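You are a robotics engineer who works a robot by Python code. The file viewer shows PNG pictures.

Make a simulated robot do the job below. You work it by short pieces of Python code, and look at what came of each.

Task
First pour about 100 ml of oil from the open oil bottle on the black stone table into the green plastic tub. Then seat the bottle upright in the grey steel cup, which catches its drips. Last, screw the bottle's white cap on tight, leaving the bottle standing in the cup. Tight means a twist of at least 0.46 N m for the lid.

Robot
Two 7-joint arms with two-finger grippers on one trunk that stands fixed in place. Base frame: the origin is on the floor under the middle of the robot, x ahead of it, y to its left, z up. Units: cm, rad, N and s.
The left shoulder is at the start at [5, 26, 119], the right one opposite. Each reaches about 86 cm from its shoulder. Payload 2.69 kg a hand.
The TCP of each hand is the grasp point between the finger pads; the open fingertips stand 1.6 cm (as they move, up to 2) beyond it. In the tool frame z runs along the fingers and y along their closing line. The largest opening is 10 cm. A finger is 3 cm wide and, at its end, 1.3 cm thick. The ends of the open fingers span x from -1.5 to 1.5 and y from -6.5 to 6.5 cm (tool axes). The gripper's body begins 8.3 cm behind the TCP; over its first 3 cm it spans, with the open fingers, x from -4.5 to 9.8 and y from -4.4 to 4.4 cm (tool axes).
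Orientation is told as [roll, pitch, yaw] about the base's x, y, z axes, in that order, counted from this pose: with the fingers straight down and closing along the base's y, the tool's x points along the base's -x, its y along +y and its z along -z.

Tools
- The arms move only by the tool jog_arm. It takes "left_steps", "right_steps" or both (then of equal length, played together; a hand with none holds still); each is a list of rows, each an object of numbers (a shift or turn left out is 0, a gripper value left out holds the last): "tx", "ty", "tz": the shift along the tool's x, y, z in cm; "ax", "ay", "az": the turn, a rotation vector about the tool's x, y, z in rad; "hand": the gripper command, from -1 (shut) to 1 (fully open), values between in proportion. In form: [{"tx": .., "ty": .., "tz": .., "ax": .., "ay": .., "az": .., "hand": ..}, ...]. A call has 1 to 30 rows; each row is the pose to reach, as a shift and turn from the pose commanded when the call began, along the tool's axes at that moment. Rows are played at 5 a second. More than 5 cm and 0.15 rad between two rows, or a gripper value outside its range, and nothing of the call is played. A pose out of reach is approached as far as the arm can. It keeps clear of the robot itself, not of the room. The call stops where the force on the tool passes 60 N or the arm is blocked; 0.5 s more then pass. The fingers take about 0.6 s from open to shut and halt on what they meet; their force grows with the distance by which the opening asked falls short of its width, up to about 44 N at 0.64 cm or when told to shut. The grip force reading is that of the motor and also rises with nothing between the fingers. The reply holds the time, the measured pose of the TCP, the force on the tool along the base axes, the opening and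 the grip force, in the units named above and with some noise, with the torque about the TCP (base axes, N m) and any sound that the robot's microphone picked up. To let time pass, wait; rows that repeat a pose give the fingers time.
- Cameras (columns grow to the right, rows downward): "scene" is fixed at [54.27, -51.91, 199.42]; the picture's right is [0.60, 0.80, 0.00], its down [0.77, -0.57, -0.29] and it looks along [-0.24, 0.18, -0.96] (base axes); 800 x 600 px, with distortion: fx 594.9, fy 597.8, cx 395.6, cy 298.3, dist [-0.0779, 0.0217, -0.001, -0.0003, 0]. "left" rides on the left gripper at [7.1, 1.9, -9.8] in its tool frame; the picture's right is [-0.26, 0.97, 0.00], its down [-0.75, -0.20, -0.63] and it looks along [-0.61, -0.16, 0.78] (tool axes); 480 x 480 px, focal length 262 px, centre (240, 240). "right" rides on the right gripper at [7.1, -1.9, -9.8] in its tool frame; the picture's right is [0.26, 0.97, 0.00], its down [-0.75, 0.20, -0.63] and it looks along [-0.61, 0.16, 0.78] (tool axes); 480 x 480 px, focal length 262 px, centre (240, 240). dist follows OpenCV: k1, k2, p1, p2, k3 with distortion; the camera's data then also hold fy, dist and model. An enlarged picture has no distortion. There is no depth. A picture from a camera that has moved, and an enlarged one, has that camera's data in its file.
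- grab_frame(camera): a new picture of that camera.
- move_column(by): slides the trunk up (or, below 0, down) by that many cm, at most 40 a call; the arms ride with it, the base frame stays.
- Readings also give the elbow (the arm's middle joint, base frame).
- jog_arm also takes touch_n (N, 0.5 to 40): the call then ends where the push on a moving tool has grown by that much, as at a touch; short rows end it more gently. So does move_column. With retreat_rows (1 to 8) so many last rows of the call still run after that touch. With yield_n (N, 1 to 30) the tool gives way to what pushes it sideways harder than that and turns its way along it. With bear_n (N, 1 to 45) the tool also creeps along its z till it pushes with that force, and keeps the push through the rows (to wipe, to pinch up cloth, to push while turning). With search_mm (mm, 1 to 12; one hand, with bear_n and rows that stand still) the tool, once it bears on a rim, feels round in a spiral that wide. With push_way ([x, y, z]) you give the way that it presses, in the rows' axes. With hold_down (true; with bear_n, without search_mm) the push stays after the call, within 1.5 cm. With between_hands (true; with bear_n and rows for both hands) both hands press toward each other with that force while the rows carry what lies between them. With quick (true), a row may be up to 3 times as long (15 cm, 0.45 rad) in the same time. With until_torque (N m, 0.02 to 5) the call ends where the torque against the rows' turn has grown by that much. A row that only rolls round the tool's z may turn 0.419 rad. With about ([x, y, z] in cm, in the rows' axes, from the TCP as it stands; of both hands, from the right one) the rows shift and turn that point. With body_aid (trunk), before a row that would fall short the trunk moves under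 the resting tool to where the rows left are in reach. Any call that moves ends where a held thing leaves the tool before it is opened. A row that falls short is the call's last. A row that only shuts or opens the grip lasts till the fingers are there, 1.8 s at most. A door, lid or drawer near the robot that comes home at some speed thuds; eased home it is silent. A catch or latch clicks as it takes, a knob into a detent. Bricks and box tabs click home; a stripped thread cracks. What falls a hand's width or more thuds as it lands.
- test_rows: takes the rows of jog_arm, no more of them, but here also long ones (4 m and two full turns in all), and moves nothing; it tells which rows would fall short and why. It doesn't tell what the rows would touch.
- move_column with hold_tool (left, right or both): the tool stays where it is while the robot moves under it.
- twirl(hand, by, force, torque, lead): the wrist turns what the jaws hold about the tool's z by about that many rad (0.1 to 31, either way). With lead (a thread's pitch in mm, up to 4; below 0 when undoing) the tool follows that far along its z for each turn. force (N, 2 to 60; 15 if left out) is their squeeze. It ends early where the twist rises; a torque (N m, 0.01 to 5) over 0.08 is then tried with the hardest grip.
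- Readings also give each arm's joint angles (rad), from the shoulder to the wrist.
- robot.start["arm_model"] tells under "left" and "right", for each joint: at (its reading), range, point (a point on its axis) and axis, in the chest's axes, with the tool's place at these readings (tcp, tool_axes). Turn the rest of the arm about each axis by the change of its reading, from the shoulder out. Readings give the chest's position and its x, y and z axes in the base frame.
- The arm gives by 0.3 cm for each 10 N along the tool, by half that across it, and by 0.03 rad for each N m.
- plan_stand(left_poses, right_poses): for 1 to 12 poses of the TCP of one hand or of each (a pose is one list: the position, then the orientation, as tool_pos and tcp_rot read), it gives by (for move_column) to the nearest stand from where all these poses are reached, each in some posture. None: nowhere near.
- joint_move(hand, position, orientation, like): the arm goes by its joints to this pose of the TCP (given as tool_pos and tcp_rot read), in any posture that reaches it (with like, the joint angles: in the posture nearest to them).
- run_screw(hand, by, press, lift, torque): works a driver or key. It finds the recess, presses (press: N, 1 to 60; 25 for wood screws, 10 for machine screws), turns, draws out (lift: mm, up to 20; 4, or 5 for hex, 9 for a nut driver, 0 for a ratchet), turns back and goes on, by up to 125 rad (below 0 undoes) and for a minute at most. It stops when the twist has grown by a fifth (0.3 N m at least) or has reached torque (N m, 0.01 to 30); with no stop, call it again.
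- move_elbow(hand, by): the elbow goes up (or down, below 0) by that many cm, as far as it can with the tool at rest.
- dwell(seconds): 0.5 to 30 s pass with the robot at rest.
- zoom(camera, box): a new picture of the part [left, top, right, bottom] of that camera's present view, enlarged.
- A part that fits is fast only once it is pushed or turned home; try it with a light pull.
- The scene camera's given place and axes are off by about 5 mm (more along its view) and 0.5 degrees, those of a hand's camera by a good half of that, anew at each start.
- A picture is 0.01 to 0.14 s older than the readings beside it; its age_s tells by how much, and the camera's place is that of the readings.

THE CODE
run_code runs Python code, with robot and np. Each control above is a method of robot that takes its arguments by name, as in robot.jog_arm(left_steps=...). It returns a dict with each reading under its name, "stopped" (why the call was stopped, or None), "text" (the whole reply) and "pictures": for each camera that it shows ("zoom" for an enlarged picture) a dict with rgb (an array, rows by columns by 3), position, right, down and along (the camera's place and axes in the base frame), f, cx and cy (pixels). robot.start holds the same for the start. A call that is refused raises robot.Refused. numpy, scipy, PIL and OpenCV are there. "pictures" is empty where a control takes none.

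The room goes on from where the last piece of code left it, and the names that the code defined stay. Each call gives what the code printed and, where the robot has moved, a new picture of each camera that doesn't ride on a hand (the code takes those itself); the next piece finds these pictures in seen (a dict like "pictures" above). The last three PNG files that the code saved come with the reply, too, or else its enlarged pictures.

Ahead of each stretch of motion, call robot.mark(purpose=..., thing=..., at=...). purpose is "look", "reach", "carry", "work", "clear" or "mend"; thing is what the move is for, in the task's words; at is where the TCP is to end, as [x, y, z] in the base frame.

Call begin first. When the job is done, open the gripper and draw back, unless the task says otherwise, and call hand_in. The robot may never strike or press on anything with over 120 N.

Request:
begin()

```text
The code runs in /workdir/runs/start0.
clock: 0.0
left_tool_pos: [30.22, -5.78, 138.97]
left_tcp_rot: [-0.001, 0.0, 0.002]
left_ft_force: [0.5, 1.1, -0.7]
left_torque: [0.0, 0.0, 0.0]
left_gripper_width: 10.01
left_grasp_force: 0.1
left_joint angles: [2.449, -0.059, -1.353, 1.108, 2.365, -2.011, 1.459]
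left_elbow: [25.7, 22.07, 144.53]
right_tool_pos: [28.77, -33.97, 131.32]
right_tcp_rot: [0.0, 0.0, 0.0]
right_ft_force: [0.2, 0.7, -0.3]
right_torque: [0.04, -0.02, 0.01]
right_gripper_width: 10.01
right_grasp_force: 0.2
right_joint angles: [0.094, 2.218, 0.628, 1.894, -0.668, 1.901, -2.47]
right_elbow: [4.47, -51.81, 140.01]
trunk travel left (down, up): [-24.8, 7.4]
chest position: [0.02, 0.0, 118.99]
chest axes: [[1.0, 0.0002, 0.0], [-0.0002, 1.0, 0.0], [0.0, 0.0, 1.0]]
at 0 s; pictures: scene
```

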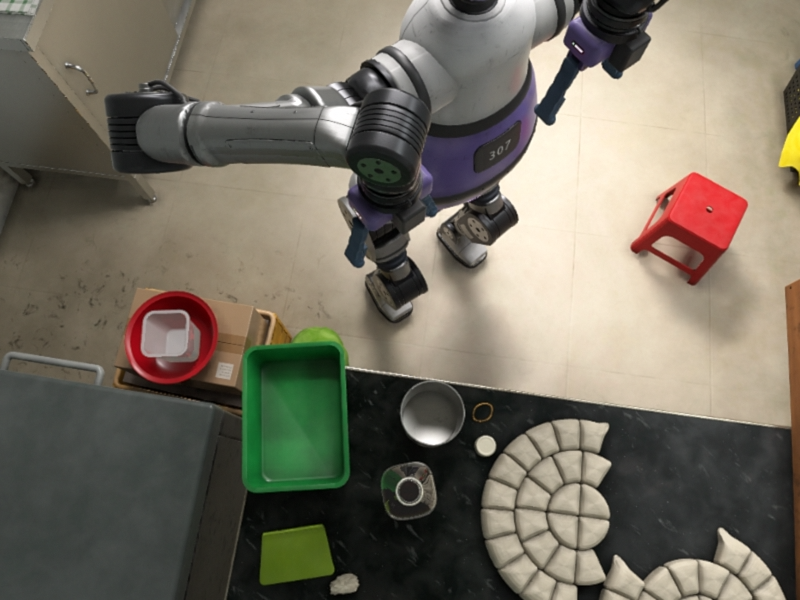

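```python
import json
from PIL import Image
s=robot.start
print(s.keys())
for k,v in s.items():
    if k!='pictures': print(k, v)
for k,v in s['pictures'].items():
    print(k,{a:b for a,b in v.items() if a!='rgb'})
z=robot.zoom(camera='scene',box=[340,360,540,560])
print(z['text'])
print({a:b for a,b in z['pictures']['zoom'].items() if a!='rgb'})
Image.fromarray(z['pictures']['zoom']['rgb']).save('z0.png')
l=robot.grab_frame(camera='left'); r=robot.grab_frame(camera='right')
Image.fromarray(l['pictures']['left']['rgb']).save('l0.png')
Image.fromarray(r['pictures']['right']['rgb']).save('r0.png')
print({a:b for a,b in l['pictures']['left'].items() if a!='rgb'})
print({a:b for a,b in r['pictures']['right'].items() if a!='rgb'})
```

```text
dict_keys(['stopped', 'text', 'clock', 'left_tool_pos', 'left_tcp_rot', 'left_ft_force', 'left_torque', 'left_gripper_width', 'left_grasp_force', 'left_joint angles', 'left_elbow', 'right_tool_pos', 'right_tcp_rot', 'right_ft_force', 'right_torque', 'right_gripper_width', 'right_grasp_force', 'right_joint angles', 'right_elbow', 'trunk travel left (down, up)', 'chest position', 'chest axes', 'pictures', 'arm_model'])
stopped None
text clock: 0.0
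left_tool_pos: [30.22, -5.78, 138.97]
left_tcp_rot: [-0.001, 0.0, 0.002]
left_ft_force: [0.5, 1.1, -0.7]
left_torque: [0.0, 0.0, 0.0]
left_gripper_width: 10.01
left_grasp_force: 0.1
left_joint angles: [2.449, -0.059, -1.353, 1.108, 2.365, -2.011, 1.459]
left_elbow: [25.7, 22.07, 144.53]
right_tool_pos: [28.77, -33.97, 131.32]
right_tcp_rot: [0.0, 0.0, 0.0]
right_ft_force: [0.2, 0.7, -0.3]
right_torque: [0.04, -0.02, 0.01]
right_gripper_width: 10.01
right_grasp_force: 0.2
right_joint angles: [0.094, 2.218, 0.628, 1.894, -0.668, 1.901, -2.47]
right_elbow: [4.47, -51.81, 140.01]
trunk travel left (down, up): [-24.8, 7.4]
chest position: [0.02, 0.0, 118.99]
chest axes: [[1.0, 0.0002, 0.0], [-0.0002, 1.0, 0.0], [0.0, 0.0, 1.0]]
clock 0.0
left_tool_pos [30.22, -5.78, 138.97]
left_tcp_rot [-0.001, 0.0, 0.002]
left_ft_force [0.5, 1.1, -0.7]
left_torque [0.0, 0.0, 0.0]
left_gripper_width 10.01
left_grasp_force 0.1
left_joint angles [2.449, -0.059, -1.353, 1.108, 2.365, -2.011, 1.459]
left_elbow [25.7, 22.07, 144.53]
right_tool_pos [28.77, -33.97, 131.32]
right_tcp_rot [0.0, 0.0, 0.0]
right_ft_force [0.2, 0.7, -0.3]
right_torque [0.04, -0.02, 0.01]
right_gripper_width 10.01
right_grasp_force 0.2
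right_joint angles [0.094, 2.218, 0.628, 1.894, -0.668, 1.901, -2.47]
right_elbow [4.47, -51.81, 140.01]
trunk travel left (down, up) [-24.8, 7.4]
chest position [0.02, 0.0, 118.99]
chest axes [[1.0, 0.0002, 0.0], [-0.0002, 1.0, 0.0], [0.0, 0.0, 1.0]]
arm_model {'left': {'at': [2.44782, -0.05864, -1.35246, 1.10916, 2.36457, -2.0101, 1.4584], 'range': [[-1.15192, 2.96706], [-0.40143, 2.56563], [-2.56563, 2.56563], [0.03491, 2.51327], [-2.86234, 2.86234], [-2.00713, 2.00713], [-3.00197, 3.00197]], 'point': [[5.0, 19.14, 0.0], [5.0, 26.0, 0.0], [11.32, 25.42, 7.6], [25.66, 22.12, 25.52], [28.03, 13.68, 31.18], [30.26, -5.87, 40.46], [30.27, -5.88, 34.96]], 'axis': [[0.0, -1.0, 0.0], [-0.7688, 0.0, 0.6394], [-0.6383, 0.0585, -0.7675], [0.7425, -0.2163, -0.634], [-0.1025, 0.8986, -0.4266], [-0.9935, -0.1135, -0.0002], [-0.0004, 0.0014, 1.0]], 'slides': [False, False, False, False, False, False, False], 'tcp': [30.27, -5.9, 19.96], 'tool_axes': [[-1.0, -0.0013, -0.0004], [-0.0013, 1.0, -0.0014], [0.0004, -0.0014, -1.0]]}, 'right': {'at': [0.0946, 2.21884, 0.62779, 1.89386, -0.66916, 1.90014, -2.46894], 'range': [[-1.15192, 2.96706], [-0.40143, 2.56563], [-2.56563, 2.56563], [0.03491, 2.51327], [-2.86234, 2.86234], [-2.00713, 2.00713], [-3.00197, 3.00197]], 'point': [[5.0, -19.14, 0.0], [5.0, -26.0, 0.0], [4.44, -33.89, 5.95], [4.64, -51.6, 20.92], [12.6, -46.85, 25.72], [28.7, -34.03, 32.76], [28.7, -34.03, 27.26]], 'axis': [[0.0, -1.0, 0.0], [-0.9955, 0.0, -0.0945], [-0.057, -0.7973, 0.6009], [-0.6457, 0.4885, 0.5869], [0.7402, 0.5893, 0.3238], [-0.6229, 0.7823, 0.0], [0.0003, 0.0002, -1.0]], 'slides': [False, False, False, False, False, False, False], 'tcp': [28.71, -34.03, 12.26], 'tool_axes': [[-1.0, 0.0002, -0.0003], [0.0002, 1.0, 0.0002], [0.0003, 0.0002, -1.0]]}}
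scene {'position': array([ 54.27, -51.91, 199.42]), 'right': array([0.5974, 0.8019, 0.    ]), 'down': array([ 0.7664, -0.571 , -0.2941]), 'along': array([-0.2359,  0.1757, -0.9558]), 'f': 594.9, 'cx': 395.6, 'cy': 298.3, 'fy': 597.8, 'dist': array([-0.0779,  0.0217, -0.001 , -0.0003,  0.    ]), 'model': 'radial', 'age_s': 0.104}
right {'position': array([ 21.71, -35.95, 141.01]), 'right': array([-0.2583,  0.9661,  0.001 ]), 'down': array([0.75  , 0.1999, 0.6305]), 'along': array([ 0.6089,  0.1637, -0.7762]), 'f': 261.6, 'cx': 240.0, 'cy': 240.0, 'age_s': 0.119}
left {'position': array([ 23.26,  -4.05, 148.8 ]), 'right': array([ 0.2572,  0.9664, -0.0017]), 'down': array([ 0.7495, -0.1984,  0.6314]), 'along': array([ 0.6099, -0.1637, -0.7754]), 'f': 261.6, 'cx': 240.0, 'cy': 240.0, 'age_s': 0.124}
2.94 times; it has an f, cx and cy of its own
{'position': array([ 54.27, -51.91, 199.42]), 'right': array([0.5974, 0.8019, 0.    ]), 'down': array([ 0.7664, -0.571 , -0.2941]), 'along': array([-0.2359,  0.1757, -0.9558]), 'f': 1751.3, 'cx': 266.0, 'cy': -181.1, 'age_s': 0.104}
{'position': array([ 23.26,  -4.05, 148.8 ]), 'right': array([ 0.2572,  0.9664, -0.0017]), 'down': array([ 0.7495, -0.1984,  0.6314]), 'along': array([ 0.6099, -0.1637, -0.7754]), 'f': 261.6, 'cx': 240.0, 'cy': 240.0, 'age_s': 0.124}
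{'position': array([ 21.71, -35.95, 141.01]), 'right': array([-0.2583,  0.9661,  0.001 ]), 'down': array([0.75  , 0.1999, 0.6305]), 'along': array([ 0.6089,  0.1637, -0.7762]), 'f': 261.6, 'cx': 240.0, 'cy': 240.0, 'age_s': 0.119}
at 0 s; pictures: z0.png, l0.png, r0.png
```

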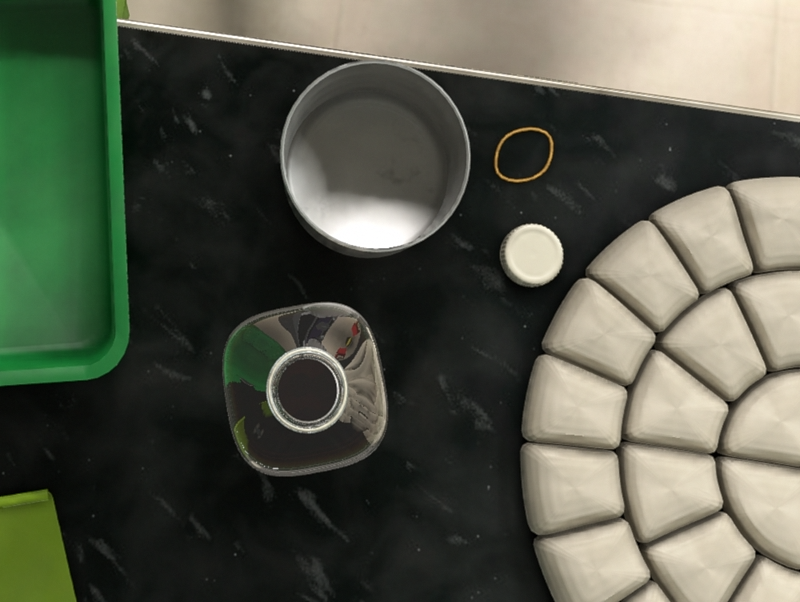

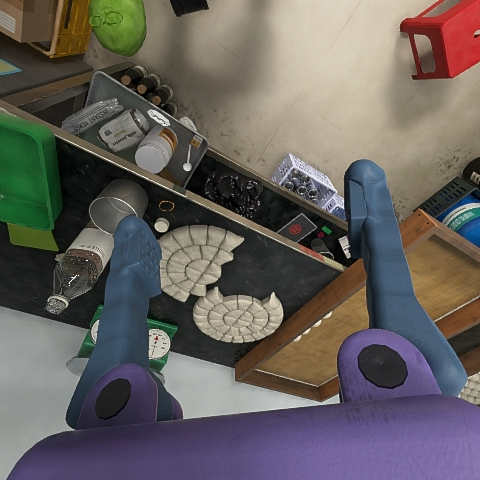

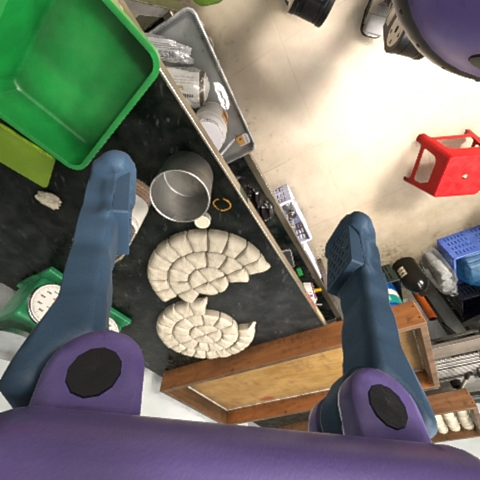

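```python
import cv2
from scipy.spatial.transform import Rotation as Rot
def ray(p,u,v):
    fy=p.get('fy',p['f'])
    if 'dist' in p and p['dist'] is not None:
        K=np.array([[p['f'],0,p['cx']],[0,fy,p['cy']],[0,0,1]])
        x,y=cv2.undistortPoints(np.array([[[u,v]]],float),K,np.array(p['dist'])).ravel()
    else:
        x,y=(u-p['cx'])/p['f'],(v-p['cy'])/fy
    d=np.array(p['right'])*x+np.array(p['down'])*y+np.array(p['along'])
    return np.array(p['position'],float),d/np.linalg.norm(d)
def onz(p,u,v,z):
    o,d=ray(p,u,v); return o+d*(z-o[2])/d[2]
def tri(*obs):
    A=np.zeros((3,3));b=np.zeros(3);rs=[ray(*o) for o in obs]
    for o,d in rs:
        M=np.eye(3)-np.outer(d,d);A+=M;b+=M@o
    X=np.linalg.solve(A,b)
    return X,[round(float(np.linalg.norm(np.cross(X-o,d))),2) for o,d in rs]
def proj(p,X):
    X=np.atleast_2d(np.array(X,float))-np.array(p['position'])
    c=np.stack([X@np.array(p['right']),X@np.array(p['down']),X@np.array(p['along'])],1)
    fy=p.get('fy',p['f'])
    K=np.array([[p['f'],0,p['cx']],[0,fy,p['cy']],[0,0,1]])
    d=np.array(p['dist']) if 'dist' in p else np.zeros(5)
    return cv2.projectPoints(c,np.zeros(3),np.zeros(3),K,d)[0].reshape(-1,2)
def zoom(cam,box,name):
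    z=robot.zoom(camera=cam,box=box)['pictures']['zoom']
    Image.fromarray(z['rgb']).save(name+'.png'); return z
S0=robot.start['pictures']['scene']; Z0=z['pictures']['zoom']; L0=l['pictures']['left']; R0=r['pictures']['right']
LZ0=zoom('left',[30,165,190,325],'lz0')
RZ0=zoom('right',[110,130,250,270],'rz0')
SZ1=zoom('scene',[210,310,410,510],'sz1')
print(LZ0['rgb'].shape,RZ0['rgb'].shape)
```

```text
(480, 480, 3) (480, 480, 3)
at 0 s; pictures: lz0.png, rz0.png, sz1.png
```

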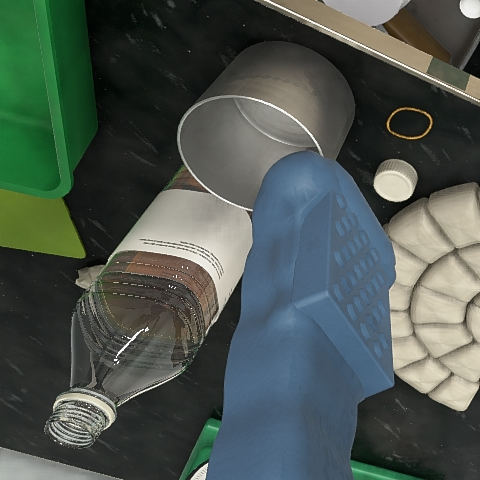

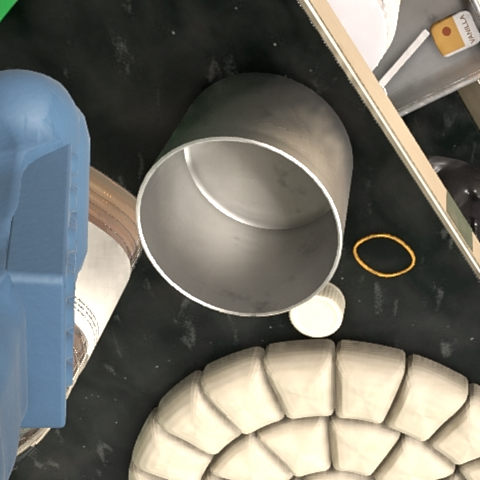

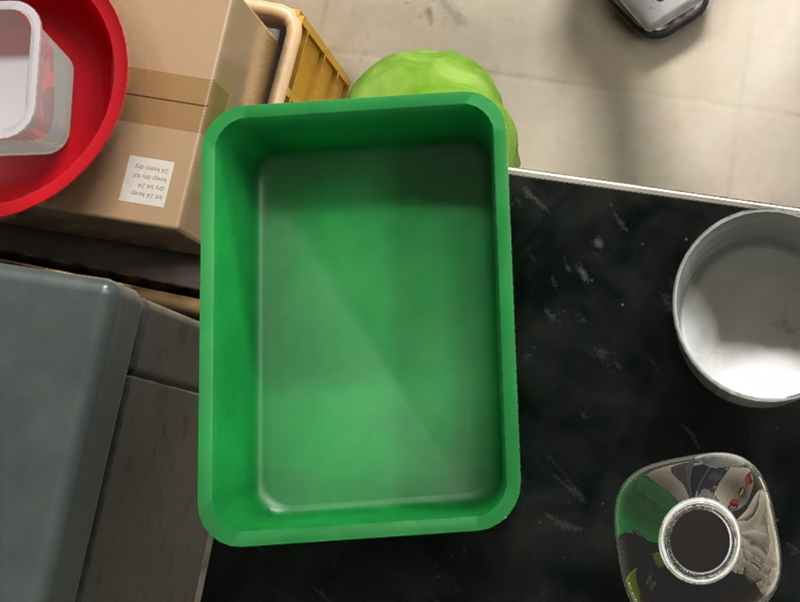

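```python
np.set_printoptions(precision=3,suppress=True)
print('band',tri((Z0,524,154),(LZ0,409.5,123),(RZ0,385,255.5)))
print('cap',tri((Z0,533,255),(LZ0,393.5,185),(RZ0,316,315)))
print('mouth',tri((Z0,307,391),(LZ0,71,428)))
print('cuprim',tri((Z0,376,156),(LZ0,252,155),(RZ0,240,226)))
LZ1=zoom('left',[35,235,115,315],'lz1')
SZ2=zoom('scene',[360,440,460,540],'sz2')
LZ2=zoom('left',[0,100,160,260],'lz2')
```

```text
band (array([ 53.727, -31.956,  89.308]), [0.43, 0.47, 0.55])
cap (array([ 58.767, -35.587,  90.623]), [0.4, 0.46, 0.51])
mouth (array([ 56.235, -51.467, 116.617]), [0.33, 0.33])
cuprim (array([ 48.658, -40.585,  98.226]), [0.6, 0.55, 0.61])
at 0 s; pictures: lz1.png, sz2.png, lz2.png
```

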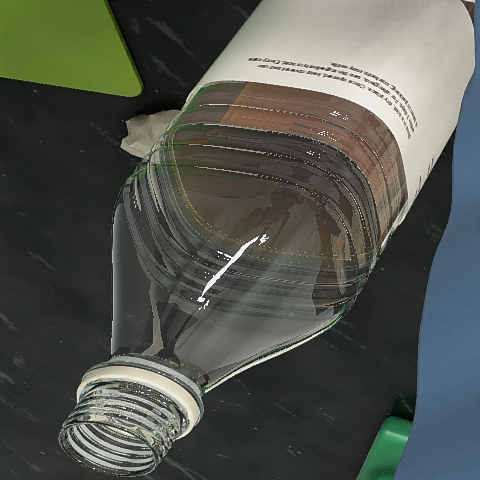

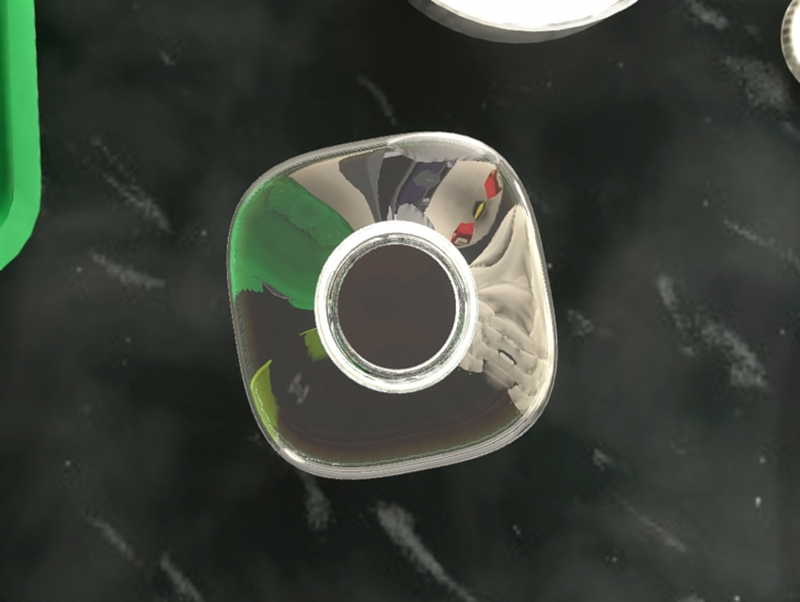

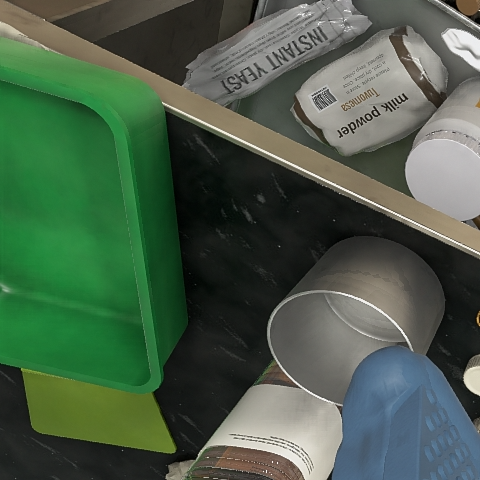

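```python
print(SZ2['f'],SZ1['f'])
# bottle outline in SZ2
pts=[(228,250),(233,210),(255,178),(300,155),(360,141),(430,131),(480,140),(515,170),(537,225),(550,290),(558,350),(550,400),(520,437),(470,458),(410,472),(340,479),(300,470),(268,440),(248,400),(235,330)]
for zz in (107,109):
    P=np.array([onz(SZ2,u,v,zz) for u,v in pts])[:,:2]
    from scipy.optimize import least_squares
    def f(q):
        c=q[:2];a=q[2];th=q[3];n=q[4];b=q[5]
        d=(P-c)@np.array([[np.cos(th),-np.sin(th)],[np.sin(th),np.cos(th)]])
        return ((np.abs(d[:,0]/a)**n+np.abs(d[:,1]/b)**n)**(1/n)-1)*a
    o=least_squares(f,[56,-51.5,4,1.1,3.5,4]);print(zz,o.x,np.degrees(o.x[3]),np.abs(o.fun).max())
print('mouth outer', np.linalg.norm(onz(SZ2,326,308,116.6)-onz(SZ2,467,308,116.6)),'inner',np.linalg.norm(onz(SZ2,338,308,116.6)-onz(SZ2,455,308,116.6)),'ring',np.linalg.norm(onz(SZ2,315,308,114.6)-onz(SZ2,478,308,114.6)))
print('mouth c',onz(SZ2,396.5,308,116.6))
print('cup',onz(Z0,281,156,98.2),onz(Z0,471,156,98.2),np.linalg.norm(onz(Z0,281,156,98.2)-onz(Z0,471,156,98.2)))
print('cap',np.linalg.norm(onz(Z0,501,255,90.6)-onz(Z0,564,255,90.6)))
# tub
print('tub corner', tri((SZ1,511,517),(LZ2,158,389),(R0,80,168)))
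print('tub corner', tri((SZ1,497,103),(LZ2,118,108),(R0,159,62)))
for zz in (97,99):
  print([onz(SZ1,u,v,zz) for u,v in [(203,105),(508,90),(522,530),(197,549)]])
print('edge',onz(S0,350,369,89),onz(S0,790,428,89),onz(S0,245,500,89),onz(S0,228,598,89))
```

```text
3495.3 1764.6
107 [ 56.584 -51.202   3.984   1.107   3.35    3.994] 63.412873545803905 0.031846184435302564
109 [ 56.534 -51.218   3.898   1.107   3.35    3.907] 63.41287356376125 0.031157022446345682
mouth outer 3.1763347320308912 inner 2.6356820116852124 ring 3.7606056757498774
mouth c [ 56.504 -51.256 116.6  ]
cup [ 45.945 -44.646  98.2  ] [ 52.425 -35.948  98.2  ] 10.846455414553082
cap 3.8040246526944084
tub corner (array([ 49.132, -59.11 ,  96.022]), [0.66, 0.64, 0.78])
tub corner (array([ 29.13 , -46.111,  95.956]), [0.8, 0.41, 0.74])
[array([ 19.816, -59.903,  97.   ]), array([ 29.873, -44.878,  97.   ]), array([ 50.682, -58.638,  97.   ]), array([ 40.794, -73.58 ,  97.   ])]
[array([ 20.488, -59.747,  99.   ]), array([ 30.35 , -45.016,  99.   ]), array([ 50.752, -58.507,  99.   ]), array([ 41.057, -73.157,  99.   ])]
edge [ 32.986 -46.73   89.   ] [91.84  12.731 89.   ] [ 41.013 -75.496  89.   ] [ 52.872 -86.809  89.   ]
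at 0 s; pictures: none, as the robot has not moved
```

```python
AM=robot.start['arm_model']
R_REF=np.array([[-1,0,0],[0,1,0],[0,0,-1.]])
def rpy2R(r): return Rot.from_euler('xyz',r).as_matrix()@R_REF
def R2rpy(R): return Rot.from_matrix(R@R_REF.T).as_euler('xyz')
def fk(hand,q,chestz=119.0,full=False):
    m=AM[hand];R=np.eye(3);t=np.zeros(3);pts=[]
    for i in range(7):
        a=np.array(m['axis'][i]);a=a/np.linalg.norm(a);p=np.array(m['point'][i])
        pts.append(R@p+t+[0,0,chestz])
        Ri=Rot.from_rotvec(a*(q[i]-m['at'][i])).as_matrix()
        t=t+R@(p-Ri@p);R=R@Ri
    P=R@np.array(m['tcp'])+t+[0,0,chestz];Rt=R@np.array(m['tool_axes']).T
    return (P,Rt,np.array(pts)) if full else (P,Rt)
def ik(hand,P,R,q0,chestz=119.0,w=0.02):
    rg=np.array(AM[hand]['range']);q0=np.clip(q0,rg[:,0]+1e-3,rg[:,1]-1e-3)
    def f(q):
        p,r=fk(hand,q,chestz)
        return np.r_[p-P,20*Rot.from_matrix(r@R.T).as_rotvec(),w*(q-q0)]
    o=least_squares(f,q0,bounds=(rg[:,0],rg[:,1]))
    return o.x,np.linalg.norm(o.fun[:6])
def sideR(az,pitch=0,roll=0):
    az,pitch,roll=np.radians([az,pitch,roll])
    z=np.array([np.cos(az)*np.cos(pitch),np.sin(az)*np.cos(pitch),-np.sin(pitch)])
    x=np.array([np.cos(az)*np.sin(pitch),np.sin(az)*np.sin(pitch),np.cos(pitch)])
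    R=np.stack([x,np.cross(z,x),z],1)
    return R@Rot.from_rotvec([0,0,roll]).as_matrix()
rng=np.random.default_rng(0)
rg=np.array(AM['right']['range'])
qR=np.array(robot.start['right_joint angles']);qL=np.array(robot.start['left_joint angles'])
for i in range(10):
    q,e=ik('right',np.array([56.5,-51.3,104.5]),sideR(-26.6),qR if i==0 else rng.uniform(rg[:,0],rg[:,1]))
    print(q,round(e,2),fk('right',q,full=True)[2][3])
print(l.keys(), l['text'])
# overlay
def sq(c,a,th,z,n=3.35,N=80):
    t=np.linspace(0,2*np.pi,N);r=a/(np.abs(np.cos(t))**n+np.abs(np.sin(t))**n)**(1/n)
    return np.stack([c[0]+r*np.cos(t+th),c[1]+r*np.sin(t+th),np.full(N,z)],1)
def overlay(p,curves,name,scale=2):
    im=cv2.resize(p['rgb'],None,fx=scale,fy=scale,interpolation=cv2.INTER_CUBIC).copy()
    for c,col in curves:
        uv=(proj(p,c)+0.5)*scale-0.5
        cv2.polylines(im,[np.round(uv*16).astype(np.int32)],False,col,1,cv2.LINE_AA,4)
    Image.fromarray(im).save(name+'.png')
c=(55.95,-51.7)
overlay(LZ0,[(sq(c,4,1.107,zz),col) for zz,col in [(89,(255,0,0)),(94,(0,255,0)),(99,(0,0,255)),(104,(255,0,0)),(109,(0,255,0))]]+[(sq(c,1.6,0,116.6,2),(255,0,0))],'ov')
```

```text
[-0.97   2.566  0.009  1.947 -2.862  1.511 -3.002] 12.02 [ 28.979 -43.954 132.992]
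[ 1.577  1.355 -2.042  1.956  2.75   1.151  2.044] 0.0 [ 13.803 -57.858 118.16 ]
[ 1.918 -0.186  2.448  1.956 -2.862  1.277 -2.486] 0.0 [ 36.242 -21.142 128.666]
[ 1.666 -0.401  2.145  1.956 -2.762  1.168 -2.152] 0.0 [ 35.995 -14.647 120.875]
[-0.864  2.566  0.039  1.95  -2.862  1.322  2.681] 5.03 [ 27.374 -43.904 135.492]
[ 0.461 -0.253  0.77   1.957 -2.862  0.686 -0.716] 0.0 [ 20.643 -19.101  90.701]
[ 0.651 -0.401  0.997  1.957 -2.759  0.765 -1.06 ] 0.0 [ 24.672 -14.652  94.972]
[ 0.065  0.601  0.121  1.956 -0.347 -0.73  -2.275] 0.0 [  8.731 -44.866  92.106]
[-0.97   2.566  0.009  1.947 -2.862  1.511 -3.002] 12.02 [ 28.98  -43.954 132.991]
[ 0.999  0.232 -2.566  0.035 -2.862  1.398 -3.002] 25.17 [ 31.317 -32.524 100.081]
dict_keys(['stopped', 'text', 'taken', 'pictures']) taken
at 0 s; pictures: ov.png
```

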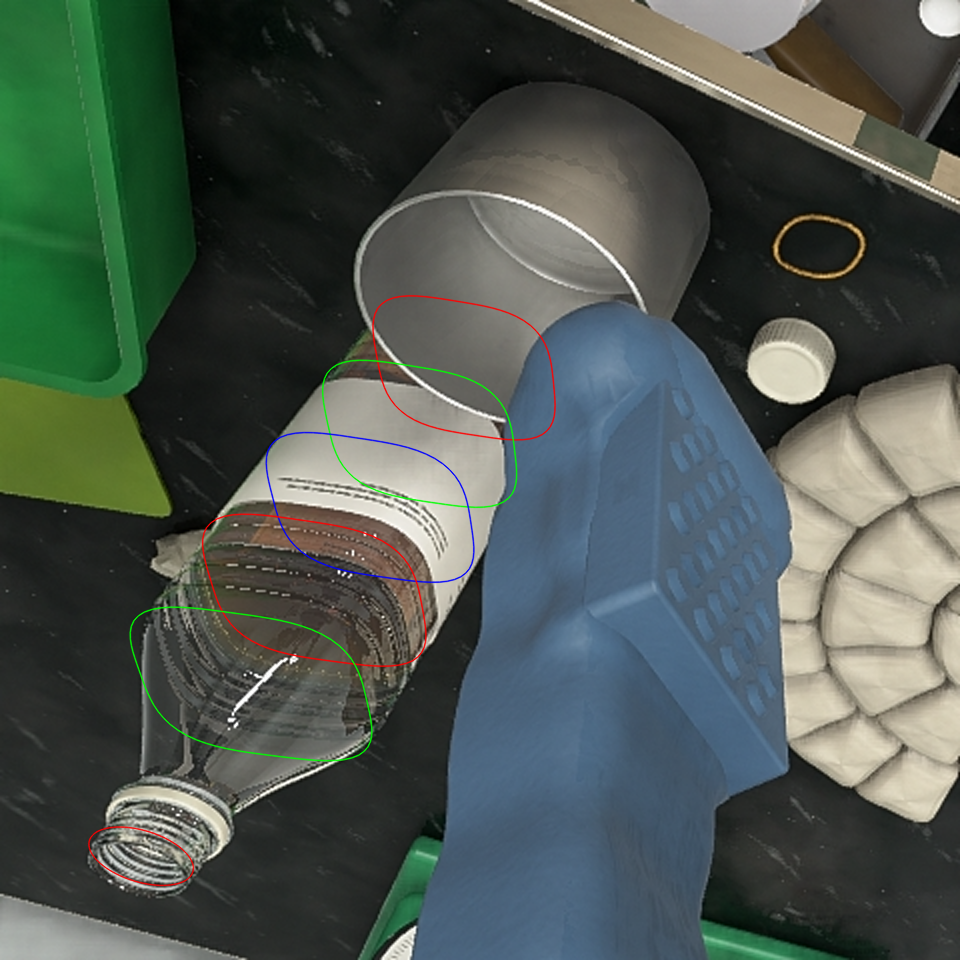

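```python
G=np.array([56.3,-51.4,102.0]);RG=sideR(-26.6,18)
PRE=G-11*RG[:,2]+[0,0,1.5]
for q0 in ([0.065,0.601,0.121,1.956,-0.347,-0.73,-2.275],[0.1,1.0,0.2,2.0,-0.5,-0.8,-2.3],[0.1,1.3,0.2,2.0,-0.5,-0.8,-2.3]):
    q,e=ik('right',PRE,RG,np.array(q0))
    print(q,e,fk('right',q,full=True)[2][3])
    for s_ in np.linspace(0,1,9):
        P,R,pts=fk('right',qR+(q-qR)*s_,full=True)
        print('  ',P,R[:,2],pts[3],pts[5])
print(PRE,R2rpy(RG))
rgl=np.array(AM['left']['range'])
for i in range(8):
    q,e=ik('left',np.array([49,-40.4,103.5]),sideR(-52,15),qL if i==0 else rng.uniform(rgl[:,0],rgl[:,1]))
    print(q,round(e,2),fk('left',q,full=True)[2][3])
```

```text
[-0.06   0.736  0.237  2.38   0.068 -1.308 -2.411] 2.878776201457473e-05 [  5.494 -48.518  94.796]
   [ 28.687 -34.027 131.24 ] [-0.002  0.001 -1.   ] [  4.654 -51.617 139.899] [ 28.715 -34.049 151.74 ]
   [ 33.308 -29.239 129.055] [ 0.156  0.455 -0.877] [  5.497 -55.052 134.775] [ 30.106 -38.561 147.03 ]
   [ 37.354 -25.764 130.585] [ 0.302  0.785 -0.541] [  6.168 -57.468 129.077] [ 31.166 -41.85  141.684]
   [ 41.222 -25.762 133.872] [ 0.457  0.883 -0.105] [  6.629 -58.778 123.008] [ 31.844 -43.864 136.028]
   [ 45.    -29.725 136.058] [0.628 0.727 0.277] [  6.854 -58.936 116.787] [ 32.115 -44.626 130.384]
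   [ 48.289 -36.306 134.617] [0.795 0.387 0.467] [  6.836 -57.935 110.639] [ 31.982 -44.235 125.053]
   [ 50.276 -42.932 128.459] [ 0.917 -0.004  0.398] [  6.584 -55.809 104.786] [ 31.472 -42.852 120.294]
   [ 50.039 -46.938 118.416] [ 0.947 -0.305  0.103] [  6.124 -52.633  99.441] [ 30.629 -40.689 116.311]
   [ 46.946 -46.716 106.899] [ 0.85  -0.426 -0.309] [  5.494 -48.518  94.796] [ 29.512 -37.99  113.238]
[-0.106  0.878  0.207  2.38   0.081 -1.297 -2.257] 2.6490302517856488e-05 [  4.744 -51.67   98.164]
   [ 28.687 -34.027 131.24 ] [-0.002  0.001 -1.   ] [  4.654 -51.617 139.899] [ 28.715 -34.049 151.74 ]
   [ 33.347 -29.14  128.848] [ 0.147  0.439 -0.886] [  5.557 -54.772 135.279] [ 30.327 -38.144 147.015]
   [ 37.489 -25.471 129.949] [ 0.29   0.765 -0.575] [  6.244 -57.097 130.16 ] [ 31.534 -41.152 141.734]
   [ 41.54  -25.056 132.776] [ 0.451  0.877 -0.166] [  6.676 -58.525 124.698] [ 32.287 -43.03  136.178]
   [ 45.546 -28.459 134.701] [0.633 0.748 0.199] [  6.829 -59.012 119.06 ] [ 32.567 -43.795 130.627]
   [ 49.01  -34.586 133.341] [0.811 0.436 0.39 ] [  6.696 -58.544 113.417] [ 32.383 -43.523 125.346]
   [ 51.004 -41.173 127.573] [0.938 0.057 0.342] [  6.284 -57.133 107.944] [ 31.773 -42.345 120.572]
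   [ 50.527 -45.76  118.039] [ 0.963 -0.26   0.076] [  5.62  -54.819 102.807] [ 30.791 -40.433 116.491]
   [ 46.946 -46.716 106.899] [ 0.85  -0.426 -0.309] [  4.744 -51.67   98.164] [ 29.512 -37.99  113.238]
[-0.151  1.011  0.184  2.38   0.091 -1.285 -2.113] 2.3861948570634764e-05 [  4.355 -54.154 101.678]
   [ 28.687 -34.027 131.24 ] [-0.002  0.001 -1.   ] [  4.654 -51.617 139.899] [ 28.715 -34.049 151.74 ]
   [ 33.378 -29.046 128.663] [ 0.139  0.425 -0.895] [  5.621 -54.503 135.743] [ 30.525 -37.747 147.004]
   [ 37.594 -25.207 129.37 ] [ 0.279  0.745 -0.605] [  6.341 -56.717 131.156] [ 31.865 -40.486 141.779]
   [ 41.785 -24.431 131.757] [ 0.444  0.868 -0.222] [  6.776 -58.207 126.258] [ 32.689 -42.23  136.307]
   [ 45.97  -27.34  133.407] [0.633 0.764 0.126] [  6.901 -58.936 121.175] [ 32.982 -42.991 130.836]
   [ 49.577 -33.059 132.075] [0.82  0.476 0.316] [  6.708 -58.886 116.042] [ 32.757 -42.828 125.6  ]
   [ 51.585 -39.602 126.638] [0.952 0.109 0.284] [  6.202 -58.056 110.995] [ 32.058 -41.843 120.813]
   [ 50.922 -44.698 117.594] [ 0.974 -0.221  0.046] [  5.406 -56.467 106.165] [ 30.949 -40.175 116.648]
   [ 46.946 -46.716 106.899] [ 0.85  -0.426 -0.309] [  4.355 -54.154 101.678] [ 29.512 -37.991 113.238]
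[ 46.946 -46.716 106.899] [0.    1.257 2.677]
[ 1.174 -0.401 -1.589  1.062  2.862  0.504  1.516] 4.78 [ 32.282  11.267 107.519]
[ 1.174 -0.401 -1.589  1.062  2.862  0.504  1.516] 4.78 [ 32.281  11.267 107.517]
[ 1.256 -0.401 -1.571  1.088  0.104 -0.545 -1.902] 3.72 [ 33.141  11.267 109.824]
[2.967 2.566 2.203 2.365 2.862 0.197 0.46 ] 44.69 [ 1.203 42.619 90.671]
[-1.152  2.566  1.184  2.145 -2.862  0.227  1.679] 36.88 [ 31.515  42.419 129.979]
[ 1.256 -0.401 -1.571  1.088  0.104 -0.545 -1.902] 3.72 [ 33.141  11.267 109.824]
[ 2.967  2.566  2.22   2.369 -0.105 -0.2   -2.839] 44.68 [ 1.233 42.637 90.677]
[ 1.262 -0.401  2.566  0.035  2.124  1.184 -1.796] 28.69 [ 33.834  14.11  108.028]
at 0 s; pictures: none, as the robot has not moved
```

```python
CUP=np.array([48.9,-40.4])
for az in (-62,-68,-73,-80):
  for short in (1.0,1.5,2.0,2.5,3.0):
    R=sideR(az,5);P=np.r_[CUP,105]-short*R[:,2]
    q,e=ik('left',P,R,np.array([1.174,-0.401,-1.589,1.062,2.5,0.3,1.516]))
    q2,e2=ik('left',P,R,np.array([1.256,-0.401,-1.571,1.088,0.104,-0.2,-1.902]))
    try: t=robot.plan_stand(left_poses=[list(map(float,np.r_[P,R2rpy(R)]))])['text']
    except robot.Refused as ex: t=str(ex)
    print(az,short,round(e,2),q2,round(e2,2),t)
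def show(P,R,q):
    q,e=ik('right',np.array(P),R,q);pts=fk('right',q,full=True)[2];print(q,round(e,2),pts[3],pts[5]);return q
for azs,gp in (((20,17),(36.5,-47.7,104)),((-40,-73),(49.5,-53,104))):
    q=np.array([-0.151,1.011,0.184,2.38,0.091,-1.285,-2.113])
    q=show(G,RG,q);q=show(gp,sideR(azs[0],18,40),q);q=show(gp,sideR(azs[0],18,85),q);q=show([49,-40.4,113],sideR(azs[1],18),q);q=show([49,-40.4,102],sideR(azs[1],18),q);print()
```

```text
-62 1.0 1.28 [ 1.229 -0.401 -1.571  1.03  -0.212 -0.342 -1.673] 1.25 by: None
-62 1.5 0.84 [ 1.227 -0.401 -1.571  1.038 -0.211 -0.355 -1.676] 0.79 by: None
-62 2.0 0.42 [ 1.225 -0.401 -1.571  1.046 -0.21  -0.37  -1.679] 0.34 by: -10.0
-62 2.5 0.06 [ 1.139 -0.401 -1.469  1.061 -0.143 -0.371 -1.897] 0.0 by: -10.0
-62 3.0 0.0 [ 1.139 -0.383 -1.473  1.094 -0.14  -0.386 -1.897] 0.0 by: -10.0
-68 1.0 0.81 [ 1.245 -0.401 -1.571  0.974 -0.184 -0.194 -1.691] 0.8 by: None
-68 1.5 0.33 [ 1.244 -0.401 -1.571  0.978 -0.184 -0.201 -1.692] 0.31 by: -10.0
-68 2.0 0.0 [ 1.189 -0.396 -1.497  0.994 -0.029 -0.206 -1.947] 0.0 by: -10.0
-68 2.5 0.0 [ 1.188 -0.377 -1.499  1.028 -0.03  -0.221 -1.945] 0.0 by: -10.0
-68 3.0 0.0 [ 1.188 -0.358 -1.501  1.061 -0.031 -0.236 -1.943] 0.0 by: -10.0
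-73 1.0 0.68 [ 1.259 -0.401 -1.571  0.923 -0.098 -0.063 -1.771] 0.67 by: -10.0
-73 1.5 0.18 [ 1.258 -0.401 -1.57   0.923 -0.098 -0.063 -1.772] 0.17 by: -10.0
-73 2.0 0.0 [ 1.246 -0.388 -1.553  0.946  0.052 -0.072 -1.944] 0.0 by: -10.0
-73 2.5 0.0 [ 1.245 -0.368 -1.552  0.981  0.05  -0.086 -1.944] 0.0 by: -10.0
-73 3.0 0.0 [ 1.244 -0.348 -1.551  1.014  0.049 -0.1   -1.944] 0.0 by: -10.0
-80 1.0 0.91 [ 1.277 -0.401 -1.572  0.852 -0.263  0.121 -1.599] 0.91 by: -10.0
-80 1.5 0.42 [ 1.278 -0.401 -1.572  0.847 -0.25   0.131 -1.611] 0.43 by: -10.0
-80 2.0 0.0 [ 1.316 -0.4   -1.636  0.846  0.097  0.136 -1.882] 0.0 by: -10.0
-80 2.5 0.0 [ 1.317 -0.378 -1.634  0.882  0.098  0.122 -1.885] 0.0 by: -10.0
-80 3.0 0.0 [ 1.317 -0.357 -1.631  0.916  0.099  0.109 -1.888] 0.0 by: -10.0
[ 0.13   0.909 -0.048  1.972  0.033 -1.035 -2.198] 0.0 [  9.618 -51.98   99.079] [ 38.866 -42.675 108.339]
[-0.524  0.548  0.989  2.246  1.571 -1.08  -3.002] 0.88 [ -7.712 -44.612  94.811] [ 18.354 -53.726 111.099]
[-0.533  0.539  0.989  2.221  1.622 -1.067 -2.298] 0.0 [ -8.01  -44.366  94.781] [ 18.179 -54.373 110.331]
[-0.436  1.222  0.646  2.225  1.19  -0.665 -2.911] 0.0 [  2.158 -57.424 109.12 ] [ 30.357 -46.103 119.338]
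[-0.476  1.085  0.39   2.164  1.006 -0.447 -3.002] 0.0 [ -0.105 -55.54  105.055] [ 30.357 -46.103 108.338]

[ 0.13   0.909 -0.048  1.972  0.033 -1.035 -2.198] 0.0 [  9.618 -51.98   99.079] [ 38.866 -42.675 108.339]
[ 0.071  0.554  0.227  2.165 -0.171 -1.288 -1.774] 0.0 [  8.912 -43.751  91.382] [ 34.56  -40.473 110.335]
[ 0.181  0.225  0.381  2.165 -0.234 -1.215 -1.354] 0.0 [ 12.605 -34.091  87.858] [ 34.56  -40.472 110.331]
[ 0.651  0.211 -0.284  1.998 -1.036 -2.007 -2.478] 0.0 [ 26.162 -32.382  94.412] [ 43.296 -21.758 119.338]
[ 0.399  0.213 -0.292  1.943 -1.018 -1.88  -2.192] 0.0 [ 19.335 -32.435  89.91 ] [ 43.296 -21.758 108.339]
at 0 s; pictures: scene
```

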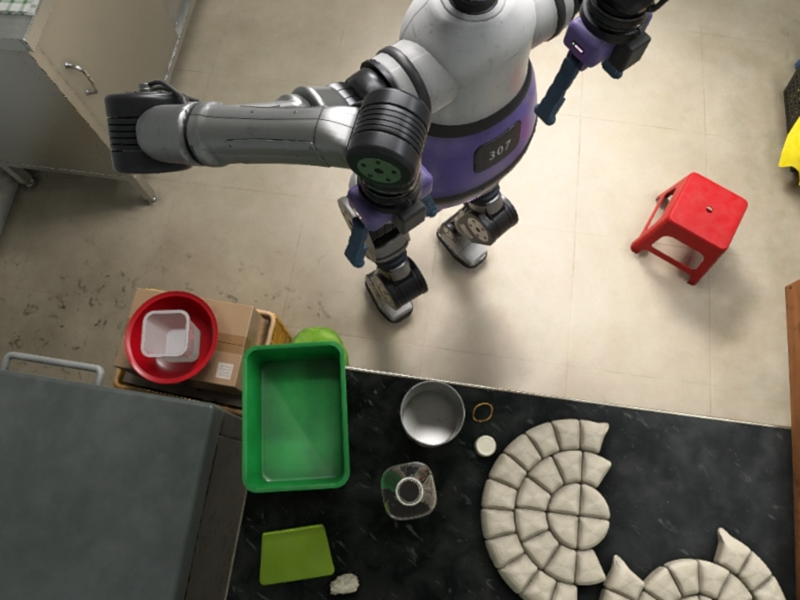

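```python
def rows_from(P0,R0,poses,hands=None):
    out=[]
    for i,(P,R) in enumerate(poses):
        t=R0.T@(np.array(P)-P0);a=Rot.from_matrix(R0.T@R).as_rotvec()
        d=dict(tx=float(t[0]),ty=float(t[1]),tz=float(t[2]),ax=float(a[0]),ay=float(a[1]),az=float(a[2]))
        if hands is not None and hands[i] is not None: d['hand']=float(hands[i])
        out.append(d)
    return out
PL0=np.array(robot.start['left_tool_pos']);RL0=rpy2R(robot.start['left_tcp_rot'])
PR0=np.array(robot.start['right_tool_pos']);RR0=rpy2R(robot.start['right_tcp_rot'])
for az,pitch,short in ((-68,5,2),(-68,5,3),(-68,10,2.5),(-68,5,5)):
    R=sideR(az,pitch);P=np.r_[CUP,105]-short*R[:,2]
    print(az,pitch,short,robot.test_rows(left_steps=rows_from(PL0,RL0,[(P,R)]))['text'])
def margin_scan(hand,P,R,chestz=119,qs=None,N=30):
    rg=np.array(AM[hand]['range']);res=[]
    for i in range(N):
        q0=qs+rng.normal(0,0.5,7)
        q,e=ik(hand,np.array(P,float),R,q0,chestz)
        if e<0.05: res.append((np.min(np.minimum(q-rg[:,0],rg[:,1]-q)[[0,1,2,4,5,6]]),q))
    res.sort(key=lambda t:-t[0]);return res
qs=np.array([0.1,0.9,0,2,0,-1,-2.2])
for az in (20,-68):
  for zz in (102,113):
    res=margin_scan('right',[49,-40.4,zz],sideR(az,15),qs=qs)
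    print(az,zz,round(res[0][0],2),res[0][1],fk('right',res[0][1],full=True)[2][3])
```

```text
-68 5 2 every row is in reach
-68 5 3 every row is in reach
-68 10 2.5 left hand would fall short: row 1 (row 1: joint 2, 5 at its end (1 is at the shoulder); short by 0.8 cm and 0.035 rad; another posture of the arm reaches the last pose; with body_aid the robot looks for a place from which the rows are in reach)
-68 5 5 every row is in reach
20 102 0.86 [ 0.651  1.701 -1.122  2.127 -1.094 -0.23  -0.593] [  4.183 -58.956 121.522]
20 113 0.74 [ 0.795  1.826 -0.933  2.199  0.75  -0.096 -2.229] [  1.008 -58.339 124.599]
-68 102 0.42 [ 0.292  0.022 -0.139  1.996 -1.161 -1.591 -2.304] [ 16.396 -26.454  87.967]
-68 113 0.29 [ 0.537 -0.108 -0.059  2.064 -1.235 -1.609 -2.646] [ 23.492 -22.32   91.841]
at 0 s; pictures: scene
```

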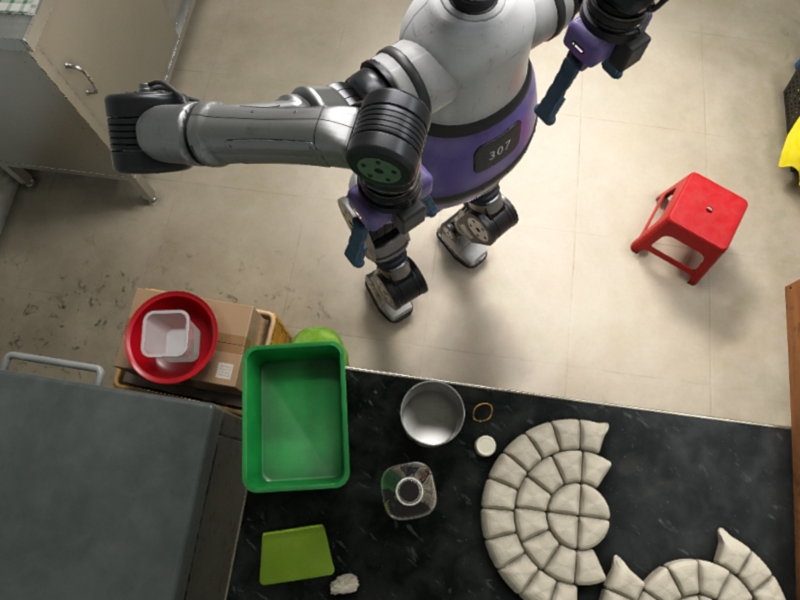

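```python
PRE=G-12*RG[:,2]+[0,0,1.5]
q,e=ik('right',PRE,RG,np.array([-0.151,1.011,0.184,2.38,0.091,-1.285,-2.113]));print(q,e)
robot.mark(purpose='reach',thing='oil bottle',at=[float(v) for v in G])
res=robot.joint_move(hand='right',position=[float(v) for v in PRE],orientation=[float(v) for v in R2rpy(RG)],like=[float(v) for v in q])
print(res['text'])
def grab(cam,name):
    p=robot.grab_frame(camera=cam)['pictures'][cam]
    Image.fromarray(cv2.resize(p['rgb'],None,fx=2 if cam!='scene' else 1,fy=2 if cam!='scene' else 1,interpolation=cv2.INTER_CUBIC)).save(name+'.png');return p
R1=grab('right','r1')
```

```text
[-0.175  1.007  0.208  2.414  0.094 -1.305 -2.114] 1.684058550384499e-06
clock: 4.5
left_tool_pos: [30.23, -5.77, 138.98]
left_tcp_rot: [-0.001, 0.0, 0.002]
left_ft_force: [0.7, 0.5, 0.1]
left_torque: [0.01, 0.0, -0.04]
left_gripper_width: 10.01
left_grasp_force: 0.1
left_joint angles: [2.449, -0.059, -1.353, 1.107, 2.365, -2.012, 1.457]
left_elbow: [25.36, 22.02, 144.57]
right_tool_pos: [46.11, -46.3, 107.34]
right_tcp_rot: [0.006, 1.26, 2.684]
right_ft_force: [-0.2, 0.5, 0.0]
right_torque: [0.02, -0.03, -0.05]
right_gripper_width: 10.01
right_grasp_force: 0.0
right_joint angles: [-0.257, 1.166, 0.209, 2.416, 0.099, -1.283, -1.943]
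right_elbow: [3.73, -56.41, 106.34]
trunk travel left (down, up): [-24.8, 7.4]
chest position: [0.02, 0.0, 118.94]
chest axes: [[1.0, 0.0, 0.0], [0.0, 1.0, 0.0], [0.0, 0.0, 1.0]]
at 4 s; pictures: scene, r1.png
```

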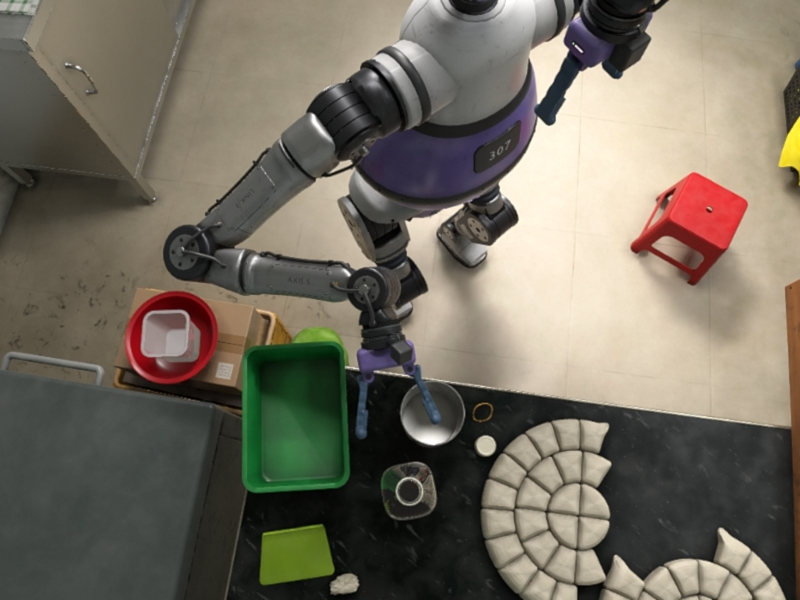

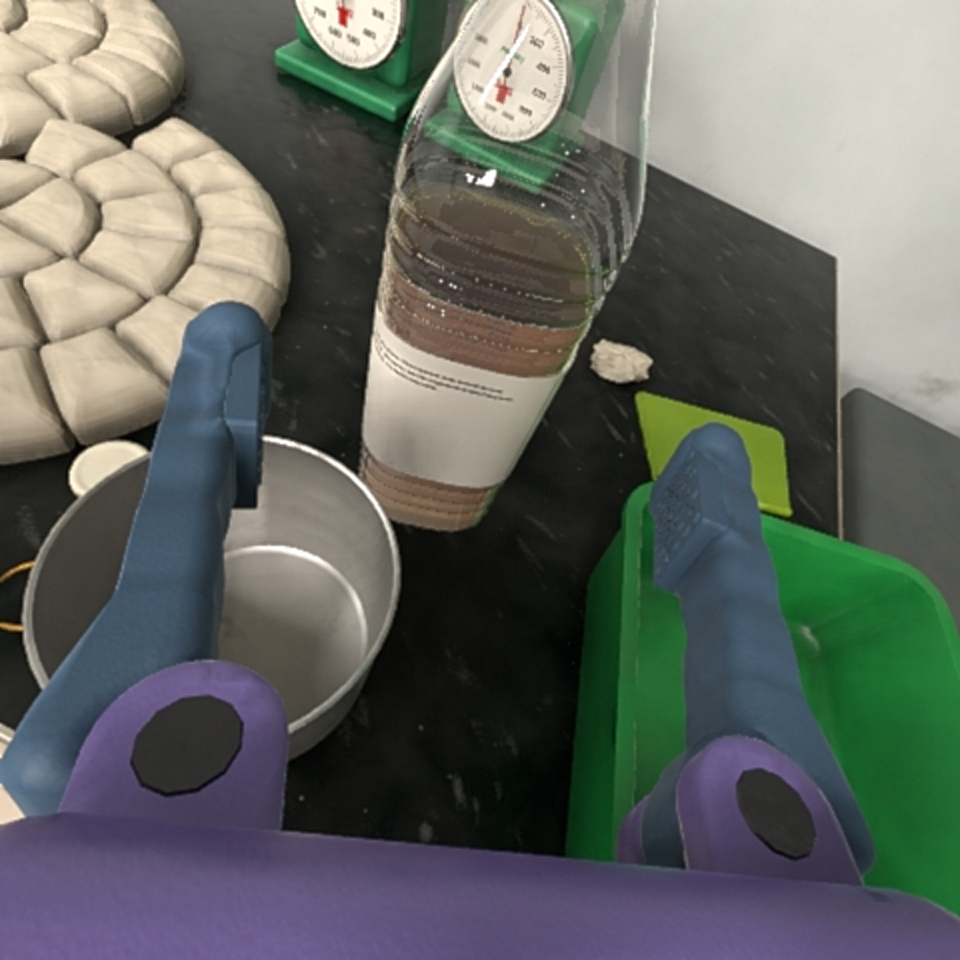

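```python
def zoom(cam,box,name):
    z=robot.zoom(camera=cam,box=box)['pictures']['zoom']
    k=1 if cam=='scene' else 2
    Image.fromarray(cv2.resize(z['rgb'],None,fx=k,fy=k,interpolation=cv2.INTER_CUBIC)).save(name+'.png'); return z
ST1=res
RZ1=zoom('right',[140,70,340,270],'rz1')
RZ2=zoom('right',[0,190,210,400],'rz2')
SZ3=zoom('scene',[340,360,510,487],'sz3')
```

```text
at 4 s; pictures: rz1.png, rz2.png, sz3.png
```

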